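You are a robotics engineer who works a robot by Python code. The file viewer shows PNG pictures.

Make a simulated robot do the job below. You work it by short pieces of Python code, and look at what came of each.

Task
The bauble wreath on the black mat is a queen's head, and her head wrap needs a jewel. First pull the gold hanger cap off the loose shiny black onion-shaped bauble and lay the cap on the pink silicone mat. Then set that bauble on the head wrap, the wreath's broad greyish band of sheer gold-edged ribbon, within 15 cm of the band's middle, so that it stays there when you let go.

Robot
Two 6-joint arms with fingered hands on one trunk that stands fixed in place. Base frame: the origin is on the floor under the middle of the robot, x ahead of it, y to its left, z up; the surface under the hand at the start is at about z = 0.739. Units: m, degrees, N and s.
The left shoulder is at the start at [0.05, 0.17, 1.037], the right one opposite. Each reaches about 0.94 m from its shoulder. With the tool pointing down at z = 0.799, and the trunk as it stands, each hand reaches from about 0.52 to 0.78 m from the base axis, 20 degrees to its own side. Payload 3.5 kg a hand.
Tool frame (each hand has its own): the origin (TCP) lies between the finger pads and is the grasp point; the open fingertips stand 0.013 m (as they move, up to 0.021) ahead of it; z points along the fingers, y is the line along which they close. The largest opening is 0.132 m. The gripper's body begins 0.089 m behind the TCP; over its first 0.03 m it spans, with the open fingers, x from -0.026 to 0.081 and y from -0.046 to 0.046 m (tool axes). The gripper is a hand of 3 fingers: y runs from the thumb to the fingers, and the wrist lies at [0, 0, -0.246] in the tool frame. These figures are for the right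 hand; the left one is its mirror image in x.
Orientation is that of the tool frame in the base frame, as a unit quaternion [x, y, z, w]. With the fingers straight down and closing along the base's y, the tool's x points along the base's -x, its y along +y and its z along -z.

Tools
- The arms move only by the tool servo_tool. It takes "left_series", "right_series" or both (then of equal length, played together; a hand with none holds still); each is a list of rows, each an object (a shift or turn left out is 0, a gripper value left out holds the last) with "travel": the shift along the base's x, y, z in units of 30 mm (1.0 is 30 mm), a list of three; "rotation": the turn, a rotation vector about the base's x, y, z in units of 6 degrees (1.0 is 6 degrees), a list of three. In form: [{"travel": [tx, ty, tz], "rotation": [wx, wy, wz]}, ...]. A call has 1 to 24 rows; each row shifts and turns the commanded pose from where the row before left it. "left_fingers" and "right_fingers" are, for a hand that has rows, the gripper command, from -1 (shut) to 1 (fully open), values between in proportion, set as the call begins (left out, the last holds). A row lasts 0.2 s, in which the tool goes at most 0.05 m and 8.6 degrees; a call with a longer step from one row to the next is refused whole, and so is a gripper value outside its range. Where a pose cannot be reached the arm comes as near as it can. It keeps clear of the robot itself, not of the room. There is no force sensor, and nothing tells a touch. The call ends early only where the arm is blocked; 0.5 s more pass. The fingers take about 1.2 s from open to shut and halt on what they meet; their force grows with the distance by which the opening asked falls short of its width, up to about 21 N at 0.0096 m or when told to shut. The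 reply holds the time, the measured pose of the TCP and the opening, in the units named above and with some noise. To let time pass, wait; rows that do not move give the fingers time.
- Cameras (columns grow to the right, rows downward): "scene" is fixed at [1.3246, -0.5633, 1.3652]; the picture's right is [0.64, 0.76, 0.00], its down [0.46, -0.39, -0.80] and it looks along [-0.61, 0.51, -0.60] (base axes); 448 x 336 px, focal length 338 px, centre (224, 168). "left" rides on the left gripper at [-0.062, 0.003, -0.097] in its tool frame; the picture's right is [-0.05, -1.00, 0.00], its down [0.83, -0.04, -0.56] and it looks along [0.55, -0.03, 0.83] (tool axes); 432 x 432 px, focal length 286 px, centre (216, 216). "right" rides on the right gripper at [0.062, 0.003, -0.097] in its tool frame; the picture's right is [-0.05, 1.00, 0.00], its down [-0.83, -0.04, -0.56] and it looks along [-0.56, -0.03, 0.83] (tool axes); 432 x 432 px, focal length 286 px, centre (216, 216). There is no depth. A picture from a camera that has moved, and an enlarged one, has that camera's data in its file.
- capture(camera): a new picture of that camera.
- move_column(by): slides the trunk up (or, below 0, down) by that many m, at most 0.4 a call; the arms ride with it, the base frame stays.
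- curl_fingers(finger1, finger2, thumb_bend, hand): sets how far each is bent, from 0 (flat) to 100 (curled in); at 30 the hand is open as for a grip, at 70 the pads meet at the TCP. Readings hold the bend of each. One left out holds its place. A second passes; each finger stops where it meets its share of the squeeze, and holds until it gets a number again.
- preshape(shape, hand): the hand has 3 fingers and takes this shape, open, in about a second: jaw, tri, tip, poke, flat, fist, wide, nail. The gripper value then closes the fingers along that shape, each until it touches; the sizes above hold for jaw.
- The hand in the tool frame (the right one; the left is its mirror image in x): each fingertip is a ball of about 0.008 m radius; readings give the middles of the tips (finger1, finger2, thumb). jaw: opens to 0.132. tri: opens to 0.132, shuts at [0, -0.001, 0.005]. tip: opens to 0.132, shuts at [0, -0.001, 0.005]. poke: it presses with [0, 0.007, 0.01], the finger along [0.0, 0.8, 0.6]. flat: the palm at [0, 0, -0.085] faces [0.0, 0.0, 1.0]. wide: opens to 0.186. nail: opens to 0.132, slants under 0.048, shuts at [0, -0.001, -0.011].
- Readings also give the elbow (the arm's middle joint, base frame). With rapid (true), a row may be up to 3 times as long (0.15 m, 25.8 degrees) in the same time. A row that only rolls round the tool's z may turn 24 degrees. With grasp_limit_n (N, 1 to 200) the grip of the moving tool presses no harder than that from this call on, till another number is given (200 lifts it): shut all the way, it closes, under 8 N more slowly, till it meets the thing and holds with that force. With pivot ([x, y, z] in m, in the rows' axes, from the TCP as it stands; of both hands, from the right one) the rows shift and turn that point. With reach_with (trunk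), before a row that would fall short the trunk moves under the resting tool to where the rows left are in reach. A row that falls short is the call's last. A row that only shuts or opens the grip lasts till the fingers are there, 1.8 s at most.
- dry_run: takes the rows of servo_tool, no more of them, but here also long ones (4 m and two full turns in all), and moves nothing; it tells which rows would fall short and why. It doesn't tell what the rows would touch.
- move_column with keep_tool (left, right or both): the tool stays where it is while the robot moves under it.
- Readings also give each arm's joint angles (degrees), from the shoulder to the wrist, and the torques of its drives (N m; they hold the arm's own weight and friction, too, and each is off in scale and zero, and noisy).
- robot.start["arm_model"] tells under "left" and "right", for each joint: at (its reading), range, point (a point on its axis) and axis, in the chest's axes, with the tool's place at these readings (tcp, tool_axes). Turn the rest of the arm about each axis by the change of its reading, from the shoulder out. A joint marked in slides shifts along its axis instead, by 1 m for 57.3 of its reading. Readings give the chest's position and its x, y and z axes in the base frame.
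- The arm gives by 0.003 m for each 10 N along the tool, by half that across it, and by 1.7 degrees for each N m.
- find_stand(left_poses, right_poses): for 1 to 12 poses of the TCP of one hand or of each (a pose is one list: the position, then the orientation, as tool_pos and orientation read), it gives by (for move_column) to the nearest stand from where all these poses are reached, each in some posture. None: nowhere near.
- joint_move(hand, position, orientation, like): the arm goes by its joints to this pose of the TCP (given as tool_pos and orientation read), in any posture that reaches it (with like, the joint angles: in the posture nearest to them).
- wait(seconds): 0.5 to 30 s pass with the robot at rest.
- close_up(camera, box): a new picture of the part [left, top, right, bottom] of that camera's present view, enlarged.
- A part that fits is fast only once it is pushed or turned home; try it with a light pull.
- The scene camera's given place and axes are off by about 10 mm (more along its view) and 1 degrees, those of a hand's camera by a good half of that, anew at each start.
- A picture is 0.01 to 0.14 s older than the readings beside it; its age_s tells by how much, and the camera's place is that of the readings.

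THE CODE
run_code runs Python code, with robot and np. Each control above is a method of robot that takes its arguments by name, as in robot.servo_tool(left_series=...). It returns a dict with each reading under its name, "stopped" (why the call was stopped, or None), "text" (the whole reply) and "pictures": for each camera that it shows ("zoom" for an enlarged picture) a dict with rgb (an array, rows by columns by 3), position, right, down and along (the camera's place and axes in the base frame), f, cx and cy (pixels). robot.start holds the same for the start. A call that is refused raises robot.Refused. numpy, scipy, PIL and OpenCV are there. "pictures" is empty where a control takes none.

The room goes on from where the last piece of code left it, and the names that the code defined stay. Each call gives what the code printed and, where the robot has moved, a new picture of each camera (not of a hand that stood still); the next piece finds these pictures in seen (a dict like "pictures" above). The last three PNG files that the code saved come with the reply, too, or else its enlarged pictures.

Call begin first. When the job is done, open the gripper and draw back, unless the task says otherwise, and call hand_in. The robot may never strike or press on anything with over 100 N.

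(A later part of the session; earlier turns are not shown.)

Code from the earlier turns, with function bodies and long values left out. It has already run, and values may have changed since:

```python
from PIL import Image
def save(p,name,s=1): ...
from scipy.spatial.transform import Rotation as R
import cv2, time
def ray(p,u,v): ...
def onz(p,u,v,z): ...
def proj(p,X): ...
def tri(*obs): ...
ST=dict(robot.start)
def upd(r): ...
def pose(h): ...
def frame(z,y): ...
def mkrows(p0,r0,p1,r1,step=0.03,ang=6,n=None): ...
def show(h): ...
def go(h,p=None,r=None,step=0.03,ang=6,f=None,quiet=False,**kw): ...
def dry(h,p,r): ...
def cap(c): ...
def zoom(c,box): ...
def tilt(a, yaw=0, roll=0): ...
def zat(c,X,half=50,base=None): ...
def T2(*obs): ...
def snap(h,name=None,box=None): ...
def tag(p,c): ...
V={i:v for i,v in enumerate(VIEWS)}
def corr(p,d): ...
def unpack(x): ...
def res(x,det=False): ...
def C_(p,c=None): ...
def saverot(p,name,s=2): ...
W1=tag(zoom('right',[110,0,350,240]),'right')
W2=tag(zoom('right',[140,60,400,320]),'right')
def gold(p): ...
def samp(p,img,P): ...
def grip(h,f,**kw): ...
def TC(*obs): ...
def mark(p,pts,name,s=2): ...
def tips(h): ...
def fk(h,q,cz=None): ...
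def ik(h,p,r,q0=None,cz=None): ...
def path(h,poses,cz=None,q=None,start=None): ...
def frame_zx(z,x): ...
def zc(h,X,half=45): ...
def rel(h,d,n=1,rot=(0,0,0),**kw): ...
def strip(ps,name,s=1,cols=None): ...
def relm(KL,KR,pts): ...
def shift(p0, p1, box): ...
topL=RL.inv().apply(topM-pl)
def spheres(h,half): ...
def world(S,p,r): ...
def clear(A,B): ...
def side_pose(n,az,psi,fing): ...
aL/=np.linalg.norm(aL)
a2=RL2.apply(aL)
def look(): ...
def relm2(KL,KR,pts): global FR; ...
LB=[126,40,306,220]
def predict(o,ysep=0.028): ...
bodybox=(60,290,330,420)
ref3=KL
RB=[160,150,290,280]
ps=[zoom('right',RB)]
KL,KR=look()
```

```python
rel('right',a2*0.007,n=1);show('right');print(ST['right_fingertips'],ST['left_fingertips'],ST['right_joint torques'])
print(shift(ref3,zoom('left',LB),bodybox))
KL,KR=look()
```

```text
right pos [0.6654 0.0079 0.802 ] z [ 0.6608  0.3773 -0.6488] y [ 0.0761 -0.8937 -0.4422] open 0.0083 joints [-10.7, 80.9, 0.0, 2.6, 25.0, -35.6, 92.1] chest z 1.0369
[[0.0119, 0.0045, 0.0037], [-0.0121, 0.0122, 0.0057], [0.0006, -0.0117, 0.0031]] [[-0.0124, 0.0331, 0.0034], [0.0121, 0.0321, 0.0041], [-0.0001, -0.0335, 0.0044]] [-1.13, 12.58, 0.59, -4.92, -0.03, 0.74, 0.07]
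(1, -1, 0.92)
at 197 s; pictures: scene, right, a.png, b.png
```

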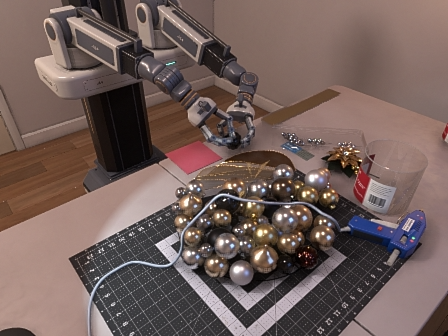

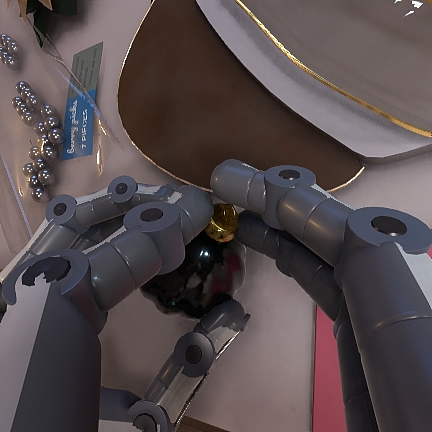

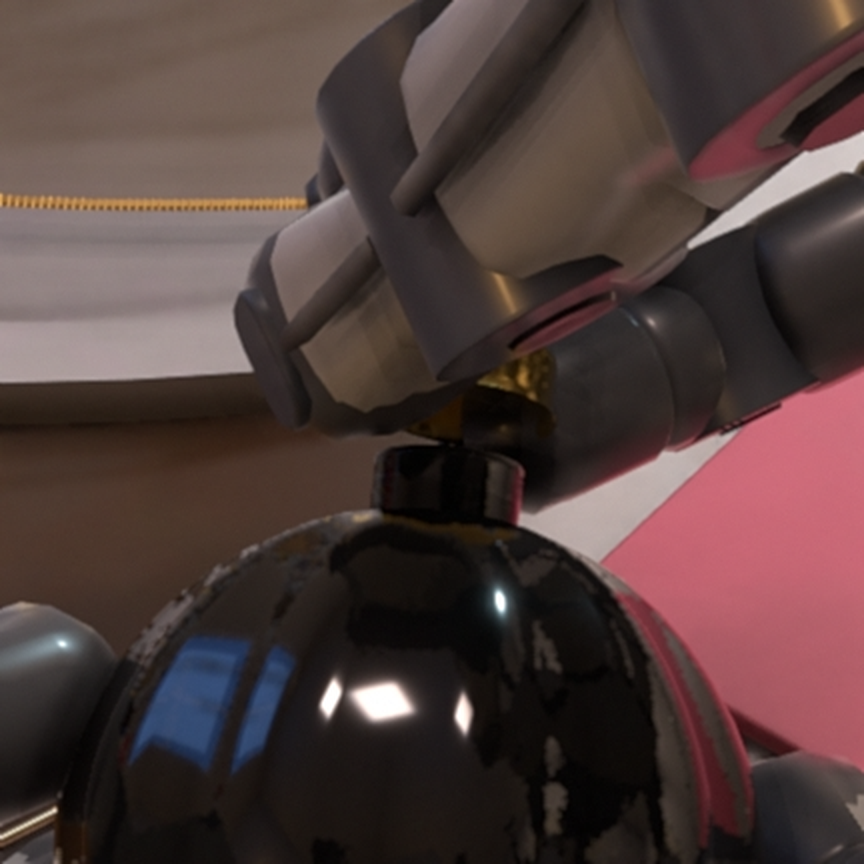

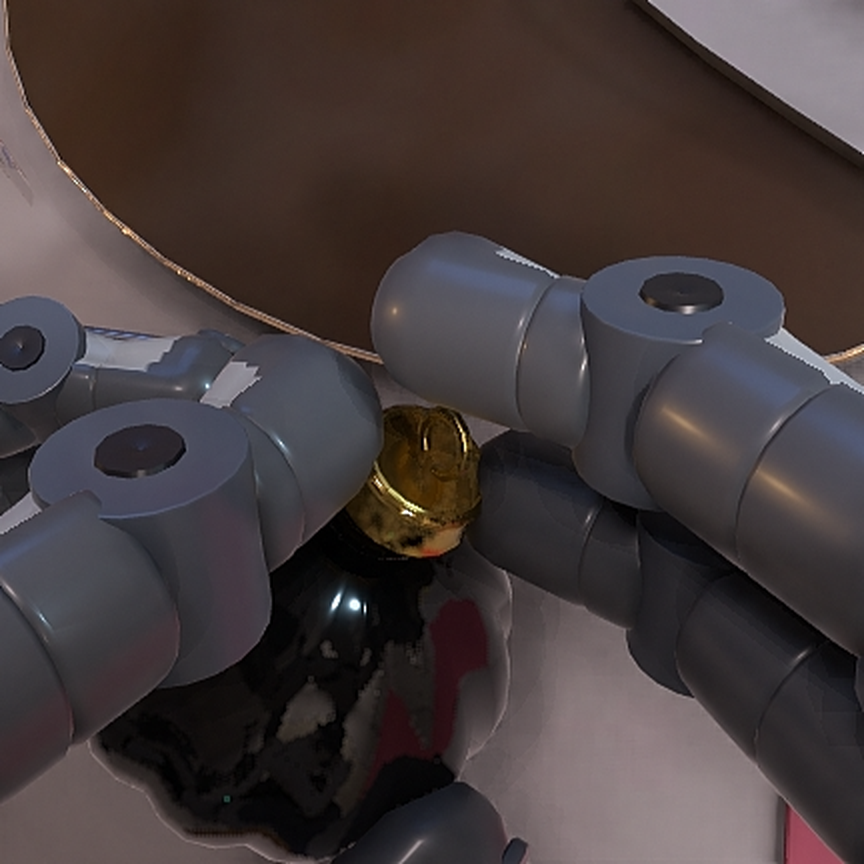

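```python
rel('right',a2*0.02+np.array([0,0,0.005]),n=4)
CP=np.array([-0.006,0.0,0.005])
def lay_pose(head,off):
    m=np.array([-0.915,-0.403,0]);z=np.array([0,0,1.]);s,c=np.sin(np.radians(68-off)),np.cos(np.radians(68-off))
    nt=m*s+z*c;tt=z*s-m*c
    n=np.array([0,0,-1.]);t=np.array([np.cos(np.radians(head)),np.sin(np.radians(head)),0])
    return R.from_matrix(np.c_[n,t,np.cross(n,t)]@np.c_[nt,tt,np.cross(nt,tt)].T)
RP=lay_pose(60,17);CT=np.array([0.605,-0.08,0.7525]);GP=CT-RP.apply(CP)
Bw=world(spheres('right',0.022),GP,RP);lo=Bw[:,2]-Bw[:,3]-0.741;print(np.round(np.sort(lo)[:8],4),np.argsort(lo)[:8])
way=[(GP+[0.02,0.01,0.06],RP),(GP+[0,0,0.02],RP),(GP,RP)]
qs=path('right',way);print(np.round(qs,0)[[0,2,5,11,17]])
if qs[:,3].min()>0.3:
    go('right',*way[0],step=0.012,ang=4);go('right',*way[1],step=0.012)
print(ST['right_fingertips'])
KR=tag(zoom('right',[116,100,336,320]),'right');save(KR,'a.png',2)
save(zc('scene',CT,38),'b.png',2)
```

```text
[-0.0001  0.0041  0.0051  0.0054  0.0084  0.0112  0.0135  0.017 ] [ 9  8 29  6  7  5 28  3]
[[ -6.  82.   0.   2.  36. -40.  67.]
 [  1.  81.   0.   2.  49. -50.  28.]
 [  8.  82.   0.   4.  51. -68. -15.]
 [  9.  77.   0.   3.  53. -66. -21.]
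 [  9.  75.   0.   3.  53. -65. -23.]]
right pos [ 0.6233 -0.0689  0.8187] z [ 0.3819  0.6765 -0.6296] y [ 0.9221 -0.2331  0.3089] open 0.007 joints [7.8, 82.6, 0.0, 3.8, 50.9, -68.5, -15.2] chest z 1.0369
  err [ 0.0006  0.0003 -0.0012] 0.4305574881636431
right pos [ 0.6033 -0.0797  0.7789] z [ 0.3876  0.6737 -0.6292] y [ 0.9197 -0.2362  0.3137] open 0.007 joints [9.3, 77.7, 0.0, 3.1, 52.5, -66.2, -20.7] chest z 1.0369
  err [ 0.0006 -0.0005 -0.001 ] 0.11004302060938628
[[0.0117, 0.0033, 0.0017], [-0.0121, 0.0122, 0.0057], [-0.0002, -0.0122, 0.004]]
at 204 s; pictures: scene, right, a.png, b.png
```

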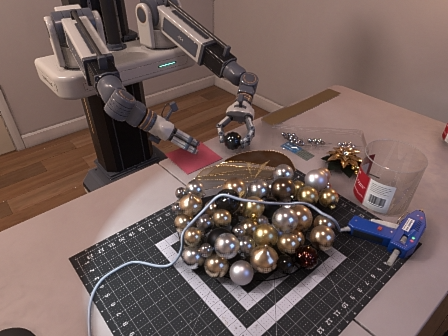

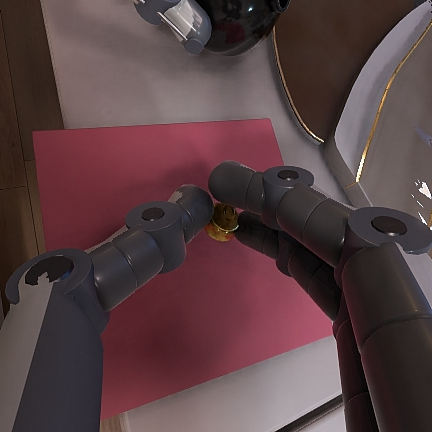

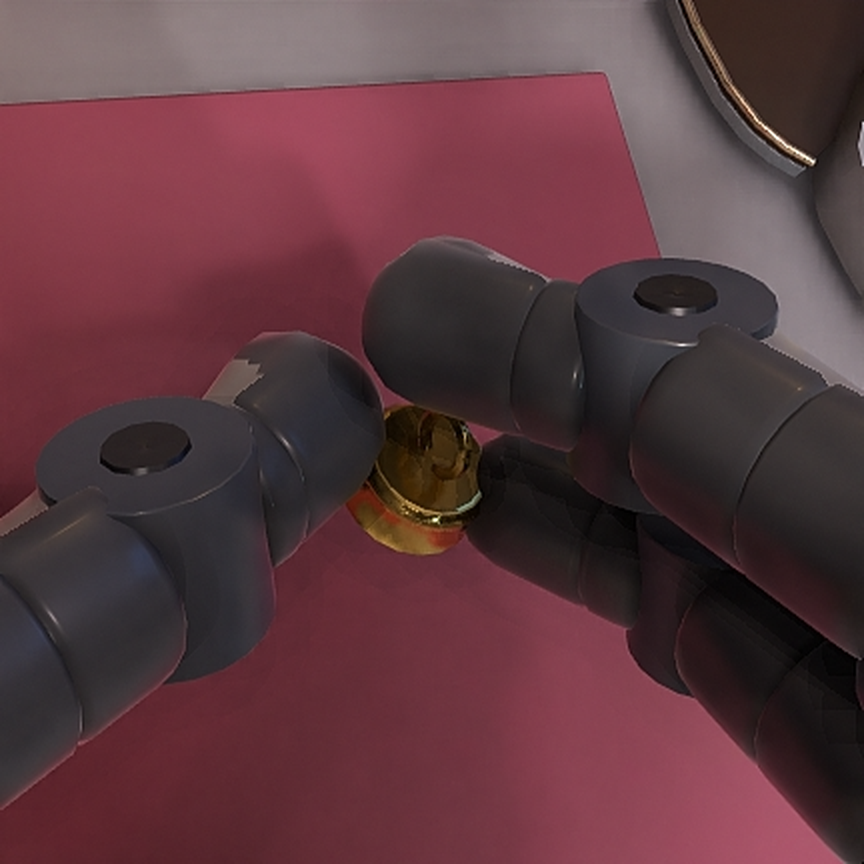

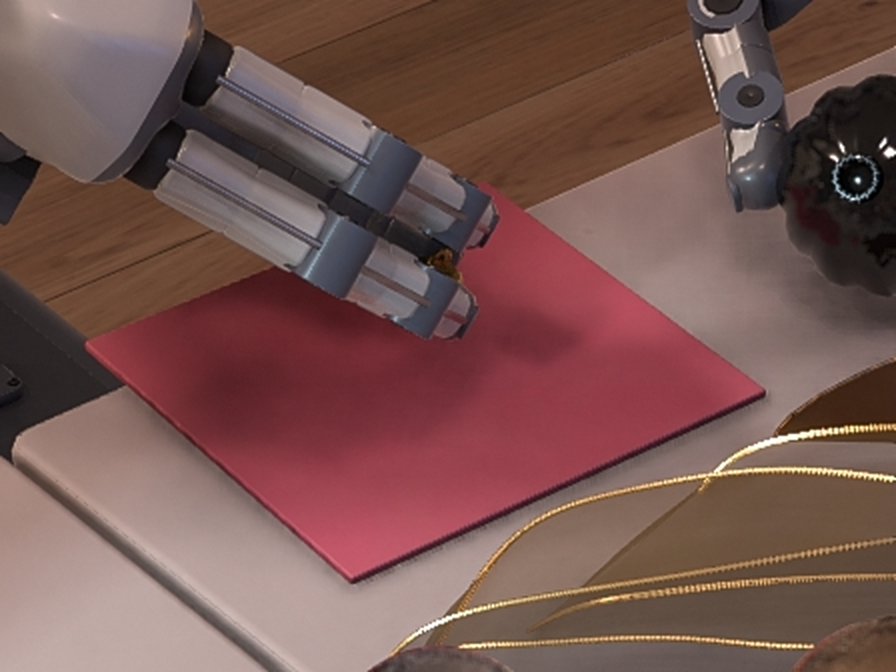

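```python
CT=np.array([0.612,-0.08,0.7535]);GP=CT-RP.apply(CP)
go('right',GP+[0,0,0.006],RP,step=0.006)
go('right',GP,RP,step=0.003)
print(ST['right_joint torques'],[np.round(t,4) for t in tips('right')])
KR=tag(zoom('right',[116,100,336,320]),'right');save(KR,'a.png',2)
save(zc('scene',CT,38),'b.png',2)
save(zoom('left',[280,60,432,212]),'c.png',2)
```

```text
right pos [ 0.6097 -0.0778  0.7678] z [ 0.3906  0.6693 -0.6321] y [ 0.919  -0.243   0.3106] open 0.0069 joints [9.0, 76.5, 0.0, 3.5, 52.9, -65.0, -21.1] chest z 1.0369
  err [0.     0.0014 0.0009] 0.4237085317097564
right pos [ 0.6094 -0.0794  0.7627] z [ 0.3882  0.6712 -0.6315] y [ 0.9196 -0.2369  0.3135] open 0.0069 joints [9.3, 75.8, 0.0, 3.7, 53.1, -65.2, -22.2] chest z 1.0369
  err [-0.0003 -0.0002  0.0018] 0.1684334325888455
[-0.57, 11.72, 0.65, -7.57, 0.48, -0.08, 0.01] [array([ 0.6124, -0.0708,  0.771 ]), array([ 0.6236, -0.087 ,  0.7543]), array([ 0.5997, -0.074 ,  0.7562])]
at 206 s; pictures: scene, right, a.png, b.png, c.png
```

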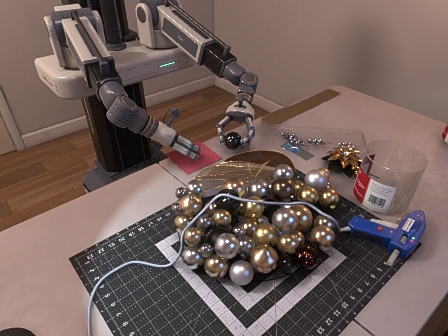

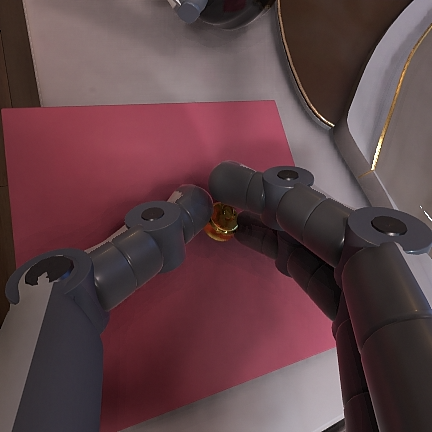

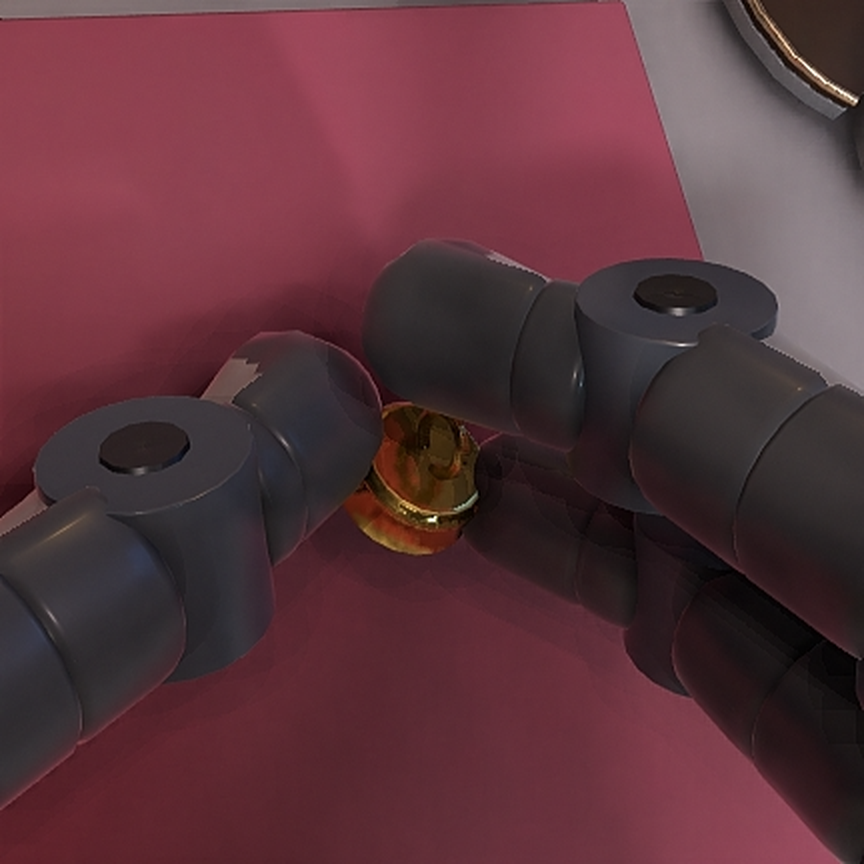

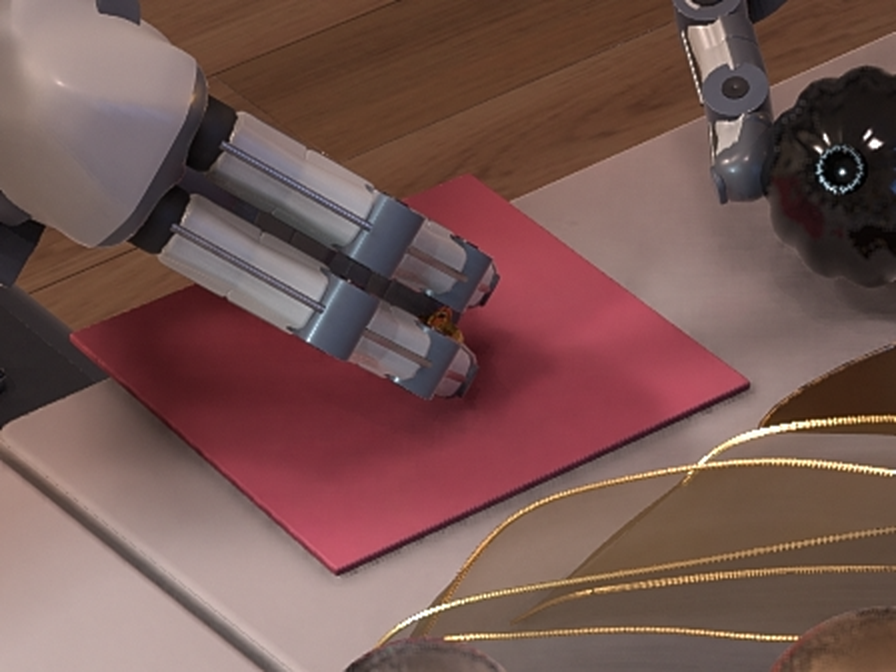

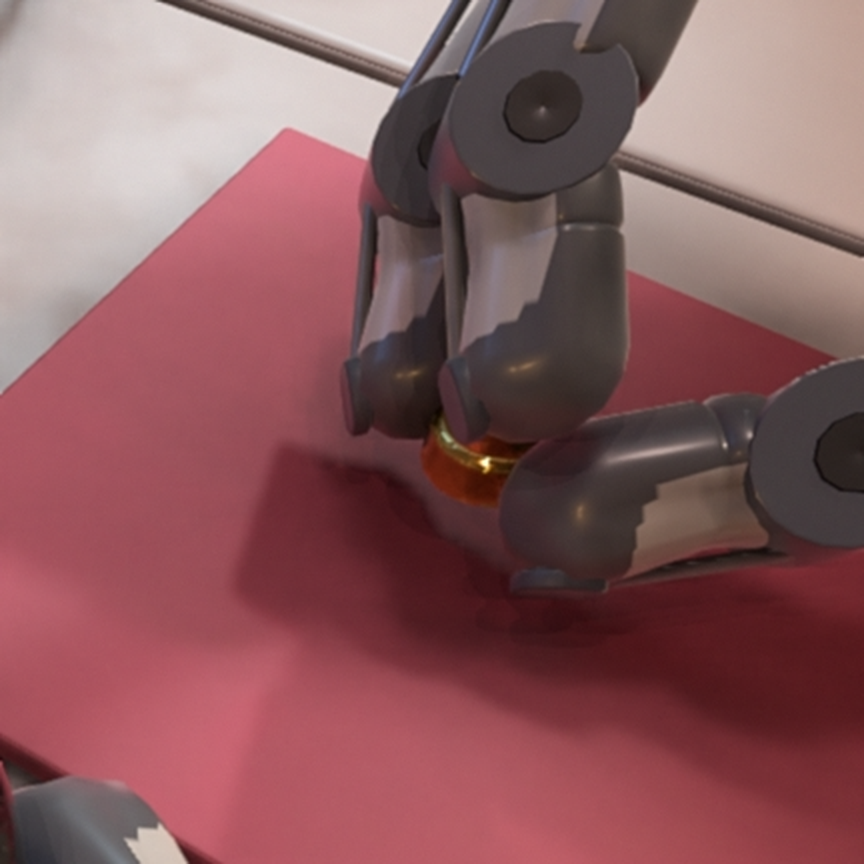

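```python
rel('right',[0,0,-0.0035],n=2);show('right');print(ST['right_joint torques'])
CB=[280,60,432,212];ps=[zoom('left',CB)]
grip('right',-0.9);ps.append(zoom('left',CB))
grip('right',-0.76);ps.append(zoom('left',CB))
strip(ps,'c.png',1.2)
KR=tag(zoom('right',[116,100,336,320]),'right');save(KR,'a.png',2)
```

```text
right pos [ 0.6085 -0.0804  0.76  ] z [ 0.3879  0.6731 -0.6297] y [ 0.9196 -0.2372  0.313 ] open 0.006 joints [9.3, 75.5, 0.0, 3.7, 53.3, -65.0, -22.6] chest z 1.0369
[-0.58, 10.3, 0.42, -5.81, -0.08, 0.1, 0.06]
right -0.9 open 0.0074 bend [73.0, 66.0, 67.0] tips [[0.0125, 0.0023, 0.0013], [-0.0117, 0.014, 0.0061], [-0.0002, -0.0122, 0.004]]
right -0.76 open 0.0169 bend [71.0, 65.0, 64.0] tips [[0.0118, 0.0061, 0.0021], [-0.0128, 0.0157, 0.0051], [0.0003, -0.0161, 0.0029]]
at 208 s; pictures: scene, right, c.png, a.png
```

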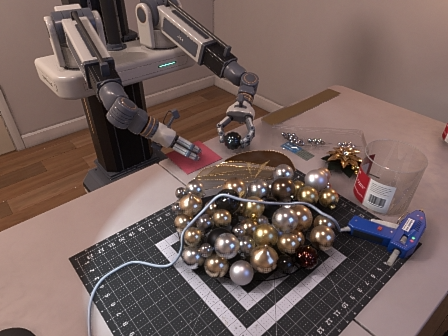

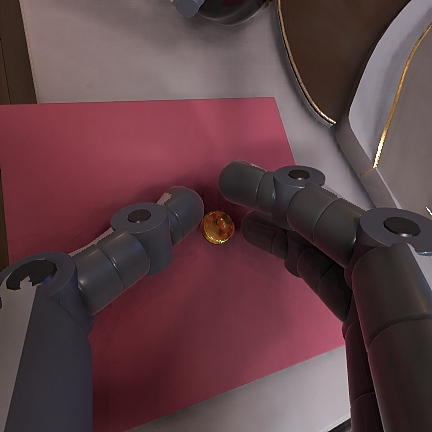

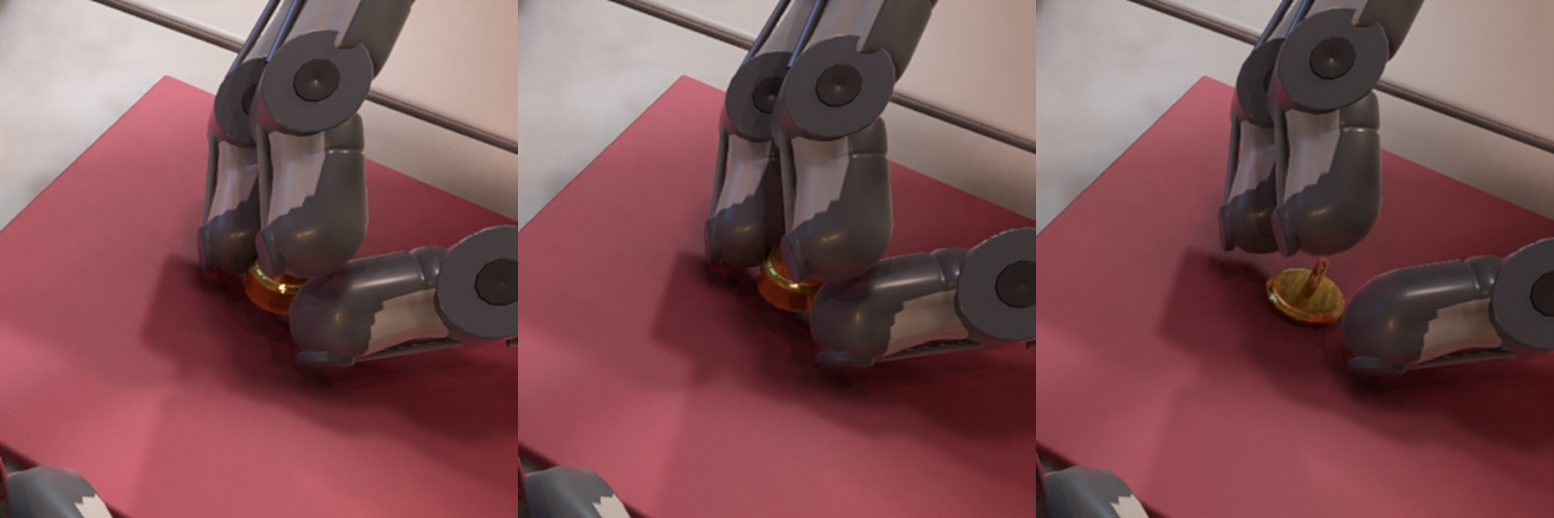

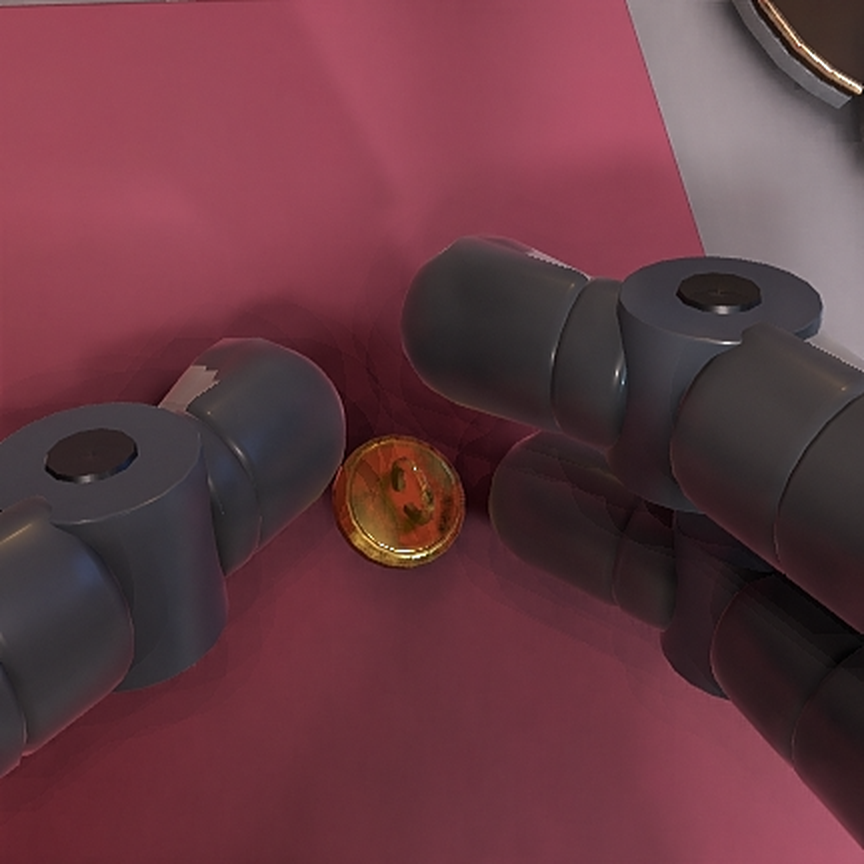

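```python
rel('right',[0,0,0.012],n=3)
rel('right',[0,-0.02,0.06],n=3,right_fingers=0.3);show('right')
save(zc('scene',CT,38),'c.png',2)
# plate outline clicked in view 10 (2x px), drawn at trial heights into the low views
outl=[(455,160),(500,198),(545,250),(585,310),(615,365),(639,415),(560,428),(420,410),(330,388),(230,365),(130,340),(64,323),(110,275),(160,232),(230,205),(300,196),(380,178)]
p10=C_(V[10])
def overlay(W,name):
    W=C_(W);im=cv2.resize(np.asarray(W['rgb']).astype(np.uint8),None,fx=3,fy=3,interpolation=cv2.INTER_CUBIC)[::-1,::-1].copy();N=im.shape[0]
    for i,(u,v) in enumerate(outl):
        for z,c in ((0.745,(0,128,255)),(0.750,(0,255,255)),(0.755,(0,255,0)),(0.760,(255,255,0)),(0.765,(255,0,0))):
            q=N-proj(W,onz(p10,u/2,v/2,z))*3;cv2.circle(im,(int(q[0]),int(q[1])),2,c,-1)
        cv2.putText(im,str(i),(int(q[0])-5,int(q[1])-8),0,0.5,(255,255,255))
    Image.fromarray(im[int(N*0.3):int(N*0.92)]).save(name)
overlay(W1,'a.png');overlay(W2,'b.png')
for i,(u,v) in enumerate(outl): print(i,np.round(onz(p10,u/2,v/2,0.753),3))
```

```text
right pos [ 0.6092 -0.1008  0.8287] z [ 0.3875  0.6699 -0.6333] y [ 0.92   -0.2373  0.3119] open 0.0845 joints [11.8, 83.9, 0.0, 3.2, 50.7, -72.1, -17.0] chest z 1.0369
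0 [ 0.695 -0.043  0.753]
1 [ 0.713 -0.022  0.753]
2 [0.74  0.002 0.753]
3 [0.775 0.026 0.753]
4 [0.811 0.048 0.753]
5 [0.849 0.069 0.753]
6 [0.857 0.02  0.753]
7 [ 0.839 -0.068  0.753]
8 [ 0.82  -0.122  0.753]
9 [ 0.801 -0.178  0.753]
10 [ 0.782 -0.231  0.753]
11 [ 0.77  -0.264  0.753]
12 [ 0.744 -0.227  0.753]
13 [ 0.722 -0.193  0.753]
14 [ 0.711 -0.154  0.753]
15 [ 0.708 -0.119  0.753]
16 [ 0.702 -0.079  0.753]
at 211 s; pictures: scene, right, c.png, a.png, b.png
```

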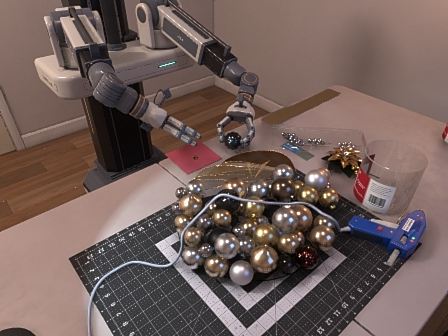

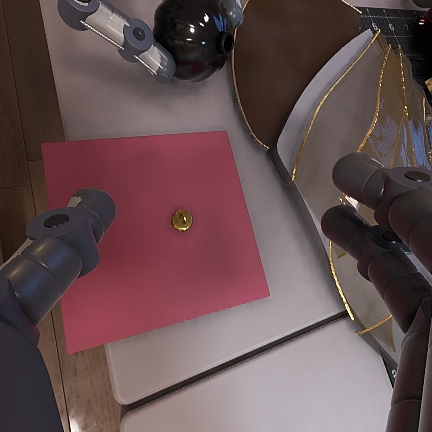

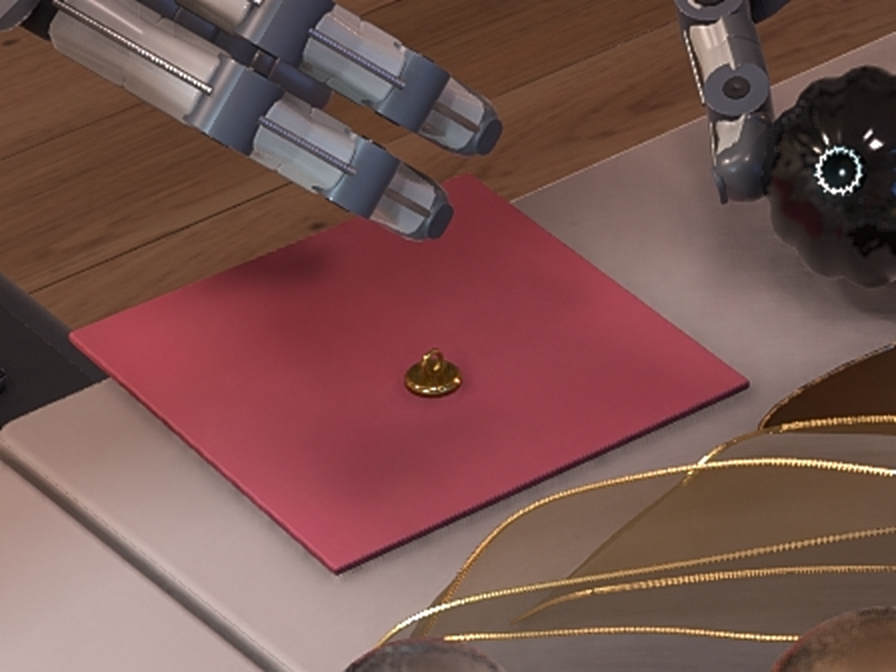

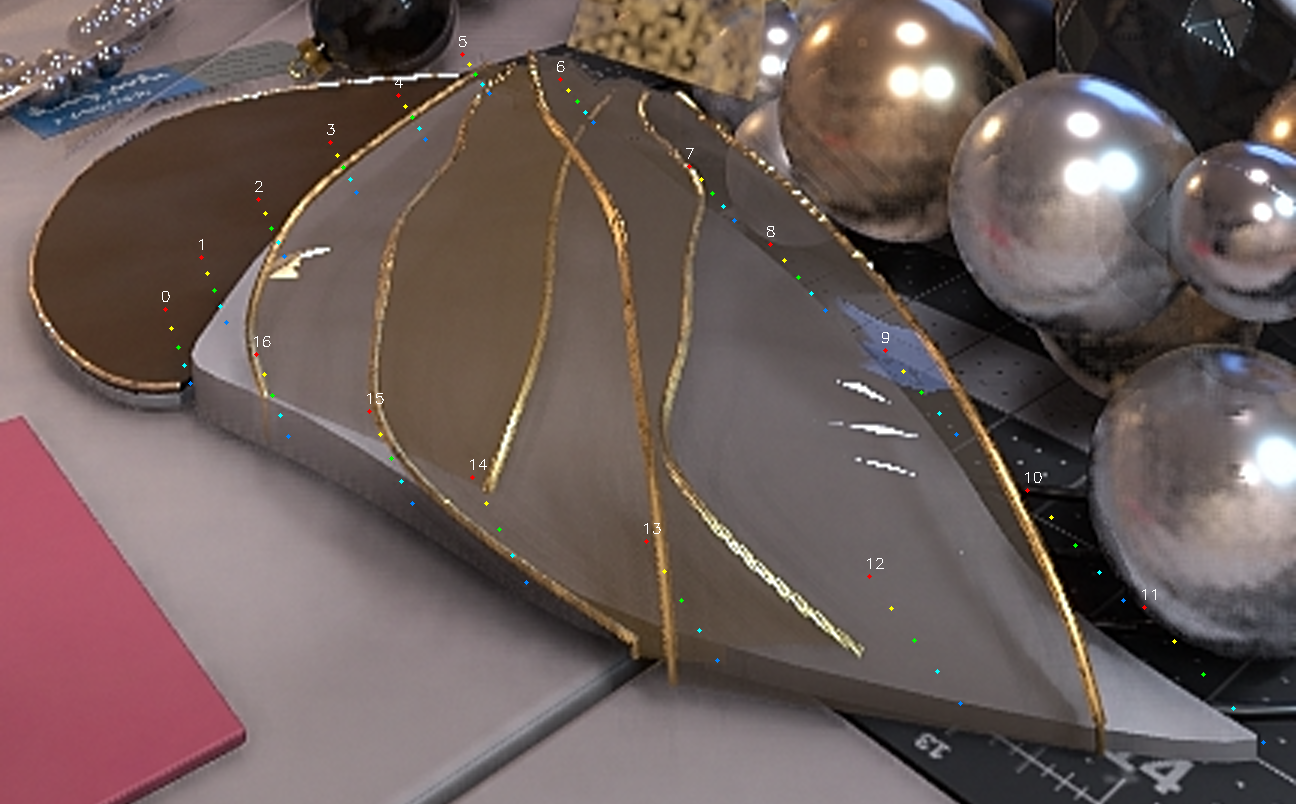

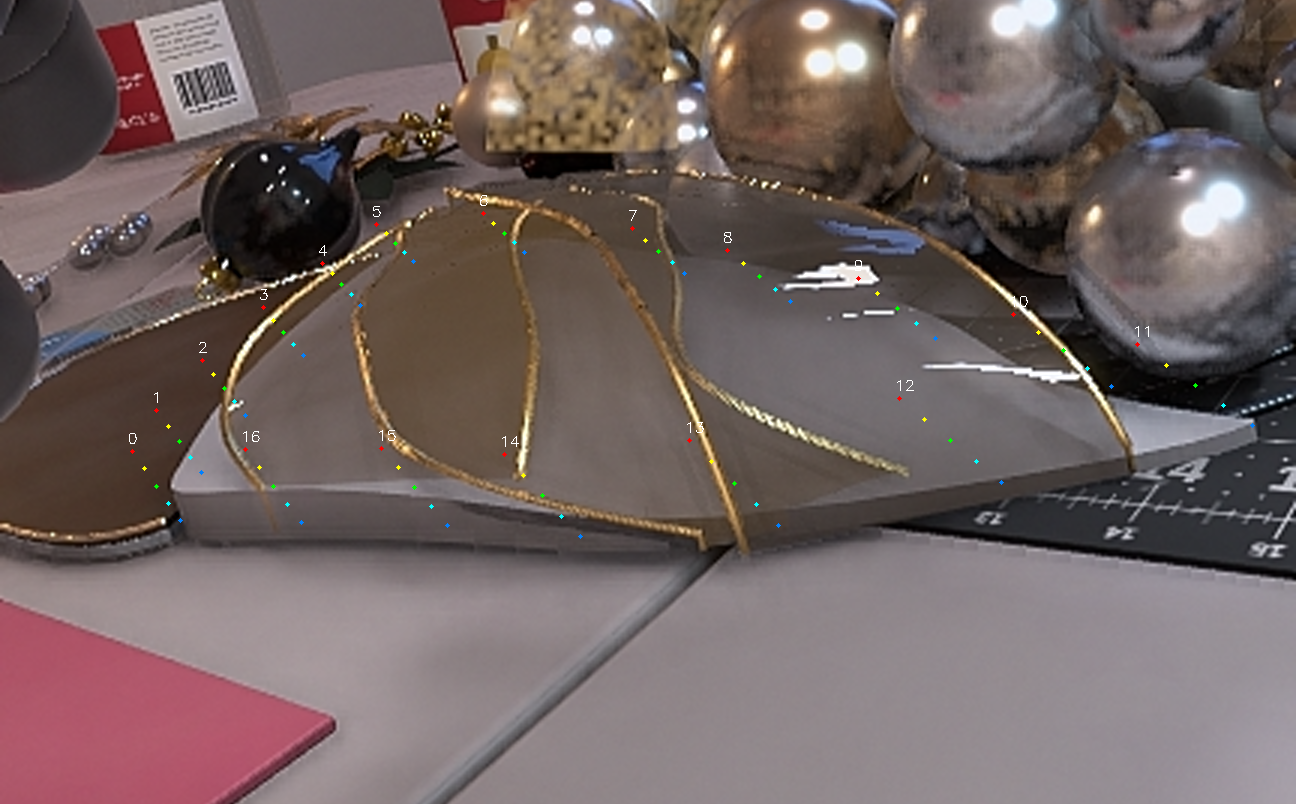

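```python
RQ=tilt(20,8,180)
go('right',[0.68,-0.10,0.87],RQ,f=-0.9,ang=6)
TIP=np.array([-0.012,0.004,0.013])
def probe(x,y,z0,zmin=0.745,dz=0.0015,verbose=False):
    off=RQ.apply(TIP)
    p,_=pose('right')
    if p[2]+off[2]<z0+0.004: go('right',[p[0],p[1],z0+0.008-off[2]],RQ,quiet=True)
    go('right',np.array([x,y,z0+0.006])-off,RQ,step=0.02,quiet=True)
    go('right',np.array([x,y,z0])-off,RQ,step=0.004,quiet=True)
    log=[];zc_=None
    while True:
        rel('right',[0,0,-dz]);p,r=pose('right');z=(p+off)[2];tq=ST['right_joint torques'][1]
        log.append((round(z,4),tq))
        if len(log)>=3:
            base=np.median([l[1] for l in log[-6:-1]])
            if tq<base-1.0: zc_=z;break
        if z<zmin: break
    if verbose: print(log)
    else: print(log[-4:])
    return zc_
z=probe(0.775,-0.075,0.802,verbose=True);print(z)
save(zc('scene',[0.775,-0.075,0.78],45),'a.png',2)
```

```text
right pos [ 0.68   -0.0998  0.8709] z [ 0.3409  0.0394 -0.9393] y [ 0.1364 -0.9906  0.008 ] open 0.0065 joints [-6.3, 97.0, 0.0, 7.6, 0.3, -76.7, 88.3] chest z 1.0369
  err [0.     0.0002 0.0009] 0.48684590407979966
[(np.float64(0.8003), 16.56), (np.float64(0.799), 16.78), (np.float64(0.7977), 16.72), (np.float64(0.7948), 16.31), (np.float64(0.7944), 16.24), (np.float64(0.7928), 16.85), (np.float64(0.7914), 16.48), (np.float64(0.7883), 16.88), (np.float64(0.7879), 14.47)]
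0.7878797542098752
at 221 s; pictures: scene, right, a.png
```

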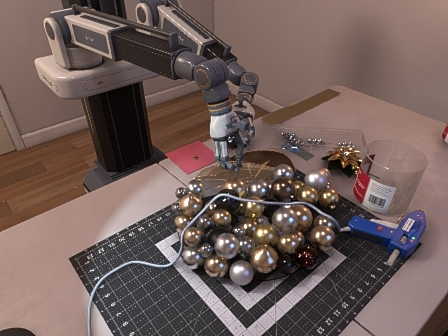

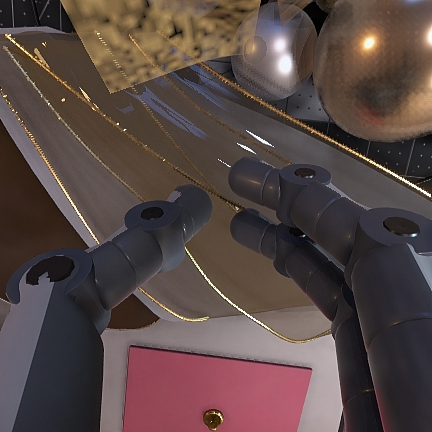

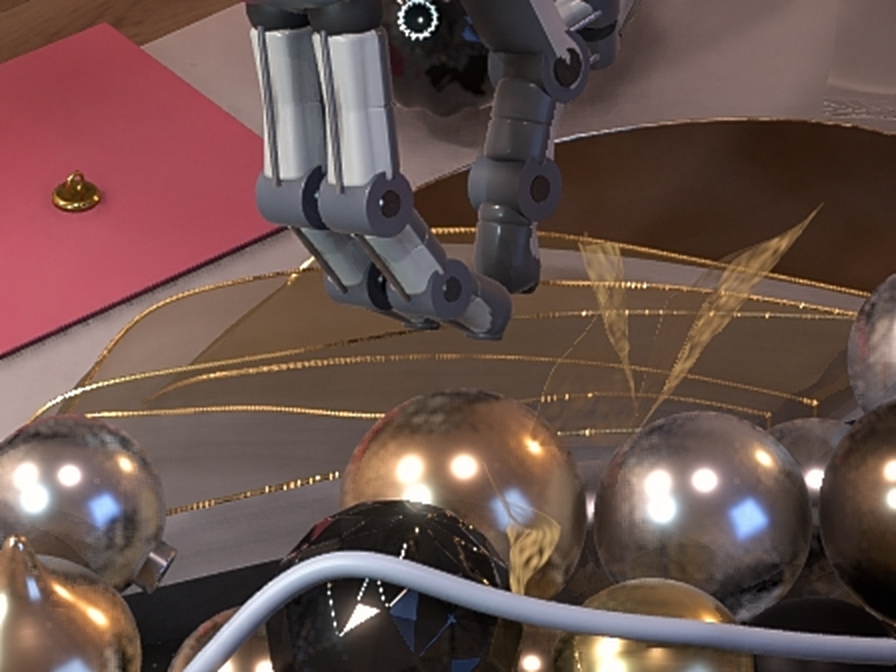

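```python
def probe(x,y,z0,zmin=0.76,dz=0.0012):
    off=RQ.apply([-0.014,0.009,0.013])
    rel('right',[0,0,0.008])
    p,_=pose('right')
    if p[2]+off[2]<z0+0.003: go('right',[p[0],p[1],z0+0.005-off[2]],RQ,quiet=True)
    go('right',np.array([x,y,z0+0.004])-off,RQ,step=0.02,quiet=True)
    go('right',np.array([x,y,z0])-off,RQ,step=0.004,quiet=True)
    log=[]
    while True:
        rel('right',[0,0,-dz]);p,r=pose('right');P_=p+off;tq=ST['right_joint torques'][1]
        log.append((P_[2],tq))
        if len(log)>=2:
            base=np.median([l[1] for l in log[-6:-1]])
            if tq<base-0.9: break
        if P_[2]<zmin: break
    print(np.round(P_,4),'n',len(log),'drop',round(base-tq,2),'last z',np.round([l[0] for l in log[-3:]],4))
    return P_
HM=[]
for x,y in ((0.775,-0.08),(0.775,-0.11),(0.775,-0.14),(0.75,-0.14),(0.75,-0.11),(0.75,-0.08),(0.775,-0.05),(0.797,-0.08),(0.795,-0.11)):
    HM.append(probe(x,y,0.797))
rel('right',[0,0,0.02],n=2)
```

```text
[ 0.7747 -0.0805  0.7879] n 9 drop 2.31 last z [0.7881 0.788  0.7879]
[ 0.7753 -0.1103  0.793 ] n 4 drop 1.12 last z [0.7942 0.793  0.793 ]
[ 0.7746 -0.1395  0.7933] n 4 drop 1.81 last z [0.7963 0.7933 0.7933]
[ 0.7495 -0.142   0.7884] n 8 drop 1.16 last z [0.7904 0.7895 0.7884]
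[ 0.749  -0.1094  0.7889] n 7 drop 1.47 last z [0.7911 0.7892 0.7889]
[ 0.751  -0.0799  0.7855] n 11 drop 1.4 last z [0.7873 0.7857 0.7855]
[ 0.7744 -0.0505  0.7839] n 11 drop 3.0 last z [0.7858 0.7837 0.7839]
[ 0.7968 -0.0788  0.7923] n 5 drop 0.95 last z [0.7921 0.7924 0.7923]
[ 0.7948 -0.1082  0.7926] n 4 drop 2.08 last z [0.7926 0.7924 0.7926]
at 285 s; pictures: scene, right
```

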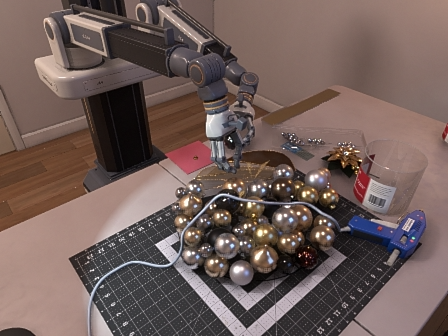

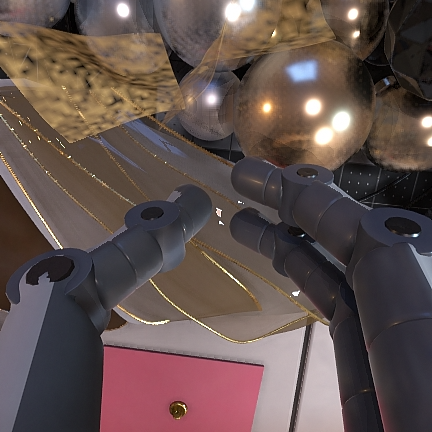

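```python
WB={}
def ball(name,obs):
    X,e=TC(*[(p,u,v) for p,u,v,r in obs]);rad=np.mean([r/2/p['f']*((X-C_(p)['position'])@C_(p)['along']) for p,u,v,r in obs]);WB[name]=(X,rad);print(name,X,round(rad,4),np.round(e,4))
ball('bronze',[(V[10],305,468,55),(V[11],437,519,50),(W1,264,530,85),(V[4],621,272,57),(V[5],567,311,60)])
ball('small silver',[(V[10],384,440,31),(V[4],540,322,30),(V[5],477,356,35),(V[11],433,437,28)])
ball('gold',[(V[10],205,447,42),(V[11],402,580,33),(V[4],702,228,40),(V[5],665,308,42)])
ball('silver R',[(V[11],358,661,39),(V[5],778,328,52),(W1,149,471,82)])
ball('silver mid',[(V[10],388,520,40),(V[4],503,238,48),(V[5],458,258,46),(V[11],510,458,37)])
save(cap('right'),'a.png',2)
```

```text
bronze [ 0.8463 -0.1334  0.7946] 0.0311 [0.0013 0.0016 0.0026 0.0006 0.0007]
small silver [ 0.8515 -0.0906  0.7671] 0.0183 [0.0007 0.0017 0.0021 0.0005]
gold [ 0.8468 -0.201   0.774 ] 0.024 [0.0012 0.0005 0.0019 0.0005]
silver R [ 0.7975 -0.2187  0.8115] 0.024 [0.0018 0.0009 0.0011]
silver mid [ 0.8926 -0.0908  0.7974] 0.0244 [0.0018 0.0014 0.0018 0.0028]
at 285 s; pictures: a.png
```

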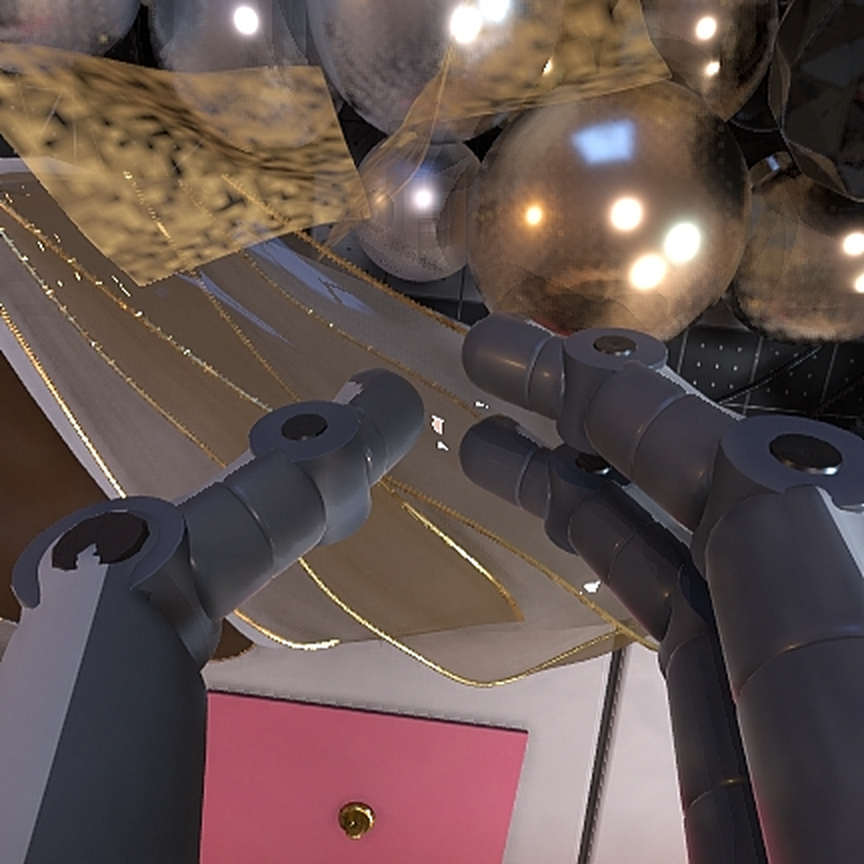

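```python
for x,y in ((0.785,-0.122),(0.785,-0.095),(0.80,-0.095),(0.81,-0.075),(0.797,-0.06),(0.763,-0.125),(0.775,-0.16),(0.785,-0.14)):
    HM.append(probe(x,y,0.798,dz=0.001))
rel('right',[0,0,0.03],n=2)
```

```text
[ 0.785  -0.1222  0.7937] n 6 drop 1.04 last z [0.7942 0.7944 0.7937]
[ 0.7856 -0.0947  0.7926] n 6 drop 1.74 last z [0.7932 0.7927 0.7926]
[ 0.7991 -0.0959  0.7926] n 7 drop 0.91 last z [0.7929 0.7929 0.7926]
[ 0.8096 -0.0755  0.7903] n 9 drop 1.04 last z [0.7911 0.7905 0.7903]
[ 0.7951 -0.0598  0.7909] n 9 drop 2.09 last z [0.7904 0.7911 0.7909]
[ 0.7617 -0.1249  0.7912] n 7 drop 1.67 last z [0.7925 0.7925 0.7912]
[ 0.7746 -0.1611  0.7917] n 7 drop 2.4 last z [0.7921 0.7919 0.7917]
[ 0.7846 -0.1399  0.7929] n 8 drop 1.68 last z [0.793  0.7928 0.7929]
at 337 s; pictures: scene, right
```

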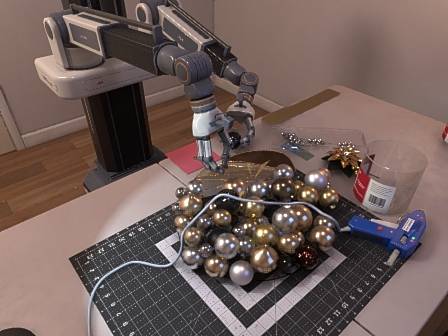

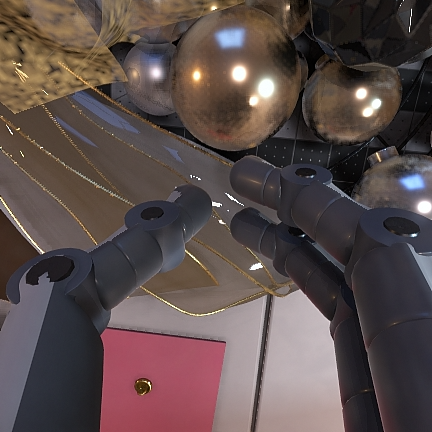

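```python
RV=tilt(80,48,180);PV=np.array([0.665,-0.245,0.825])
way=[([0.70,-0.20,0.89],tilt(45,25,180)),(PV,RV)]
print(np.round(path('right',way),0)[[2,5,8,11]])
def place_rot(phi,alpha,head):
    ax=np.array([np.cos(np.radians(alpha))*np.cos(np.radians(head)),np.cos(np.radians(alpha))*np.sin(np.radians(head)),-np.sin(np.radians(alpha))])
    dn=np.array([0,0,-1.]);dn-=ax*(dn@ax);dn/=np.linalg.norm(dn)
    zt=np.array([0,0,1.]);zt-=aL*(zt@aL);zt/=np.linalg.norm(zt)
    R0=R.from_matrix(np.c_[ax,dn,np.cross(ax,dn)]@np.c_[aL,zt,np.cross(aL,zt)].T)
    return R.from_rotvec(ax*np.radians(phi))*R0
cL=topL-0.0365*aL;print(cL)
CB_=np.array([0.787,-0.110,0.817])
for phi in (-32,-28,-24,24,28,32):
    RF=place_rot(phi,31,-112);GF=CB_-RF.apply(cL)
    q=path('left',[([0.68,0.0,0.87],RF),(GF+[0,0,0.04],RF),(GF,RF)])
    print(phi,np.round(RF.as_matrix().T,2).tolist(),np.round(q[[11,17]],1).tolist())
```

```text
[[  3.  93.   0.   9.  12. -63.  68.]
 [ 12.  93.   0.   5.  30. -58.  45.]
 [ 22.  82.   0.   5.  62. -59.  10.]
 [ 29.  72.   0.   7.  84. -75. -16.]]
[-0.0022  0.0016  0.0001]
-32 [[0.05, 0.99, 0.09], [0.89, -0.01, -0.45], [-0.45, 0.11, -0.89]] [[-19.8, 92.4, 0.0, 27.4, 3.3, -119.7, 18.8], [-19.8, 89.9, 0.0, 27.4, 3.2, -117.1, 18.7]]
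-28 [[0.09, 0.99, 0.08], [0.92, -0.05, -0.4], [-0.39, 0.1, -0.91]] [[-20.0, 92.9, 0.0, 26.7, 2.4, -116.8, 16.6], [-20.0, 90.3, 0.0, 26.7, 2.3, -114.2, 16.5]]
-24 [[0.12, 0.99, 0.06], [0.93, -0.09, -0.35], [-0.34, 0.1, -0.94]] [[-20.2, 93.3, 0.0, 26.0, 1.7, -113.8, 14.4], [-20.2, 90.7, 0.0, 25.9, 1.7, -111.2, 14.3]]
24 [[0.51, 0.86, 0.02], [0.8, -0.49, 0.35], [0.31, -0.17, -0.94]] [[-19.7, 94.0, 0.0, 16.2, 3.1, -73.7, -11.8], [-19.7, 90.7, 0.0, 16.1, 3.2, -70.5, -12.0]]
28 [[0.54, 0.84, 0.03], [0.76, -0.51, 0.4], [0.35, -0.2, -0.91]] [[-19.4, 93.6, 0.0, 15.4, 4.3, -70.1, -14.5], [-19.4, 90.3, 0.0, 15.3, 4.4, -66.8, -14.8]]
32 [[0.57, 0.82, 0.04], [0.72, -0.52, 0.46], [0.4, -0.23, -0.89]] [[-19.0, 93.1, 0.0, 14.7, 5.7, -66.4, -17.5], [-19.0, 89.7, 0.0, 14.6, 5.8, -63.0, -17.9]]
at 337 s; pictures: none, as the robot has not moved
```

```python
go('right',*way[0],f=-0.2,ang=6);go('right',*way[1],step=0.02,ang=6)
RF=place_rot(28,31,-112);GF=CB_-RF.apply(cL)
pl,rl=pose('left')
go('left',pl+[0.005,0,0.05],rl,step=0.012)
go('left',[0.70,0.0,0.86],RF,step=0.015,ang=4)
print(ST['left_fingertips'])
go('left',GF+[0,0,0.03],RF,step=0.015)
KR=zc('right',CB_+[0,0,0.015],70);save(KR,'a.png',2)
KL=tag(zoom('left',[76,70,356,350]),'left');save(KL,'b.png',2)
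```

```text
right pos [ 0.6989 -0.2005  0.8923] z [ 0.6395  0.3039 -0.7062] y [ 0.4303 -0.9027  0.0012] open 0.0526 joints [12.1, 93.3, 0.0, 4.7, 30.3, -58.6, 44.6] chest z 1.0369
  err [-0.0011 -0.0005  0.0023] 0.49605042371582664
right pos [ 0.6659 -0.245   0.8231] z [ 0.6602  0.7315 -0.1705] y [ 0.7422 -0.6702 -0.0017] open 0.0526 joints [29.3, 71.8, 0.0, 7.2, 84.3, -74.9, -16.2] chest z 1.0369
  err [ 0.0009  0.     -0.0019] 0.22556656274222991
left pos [0.6508 0.0391 0.8206] z [ 0.5242 -0.763  -0.3783] y [ 0.8232  0.5678 -0.0046] open 0.049 joints [6.9, 75.5, 0.0, 4.0, 72.5, -59.4, -3.9] chest z 1.0369
  err [ 0.0016  0.0003 -0.0015] 0.14419674436109678
left pos [ 0.6988 -0.0021  0.8609] z [ 0.3553 -0.206  -0.9118] y [ 0.7591 -0.5057  0.41  ] open 0.049 joints [-12.1, 95.0, 0.0, 8.9, 7.8, -71.8, -22.2] chest z 1.037
  err [-0.0012 -0.0021  0.0009] 0.4760504390785185
[[-0.0122, 0.0331, 0.0047], [0.0111, 0.0315, 0.0052], [-0.0001, -0.0335, 0.0044]]
left pos [ 0.7865 -0.1058  0.8474] z [ 0.3525 -0.1929 -0.9157] y [ 0.76   -0.5119  0.4004] open 0.0487 joints [-19.3, 93.0, 0.0, 15.4, 4.1, -69.7, -14.7] chest z 1.037
  err [-0.0004  0.0016  0.0009] 0.426214885269601
at 350 s; pictures: scene, right, left, a.png, b.png
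```

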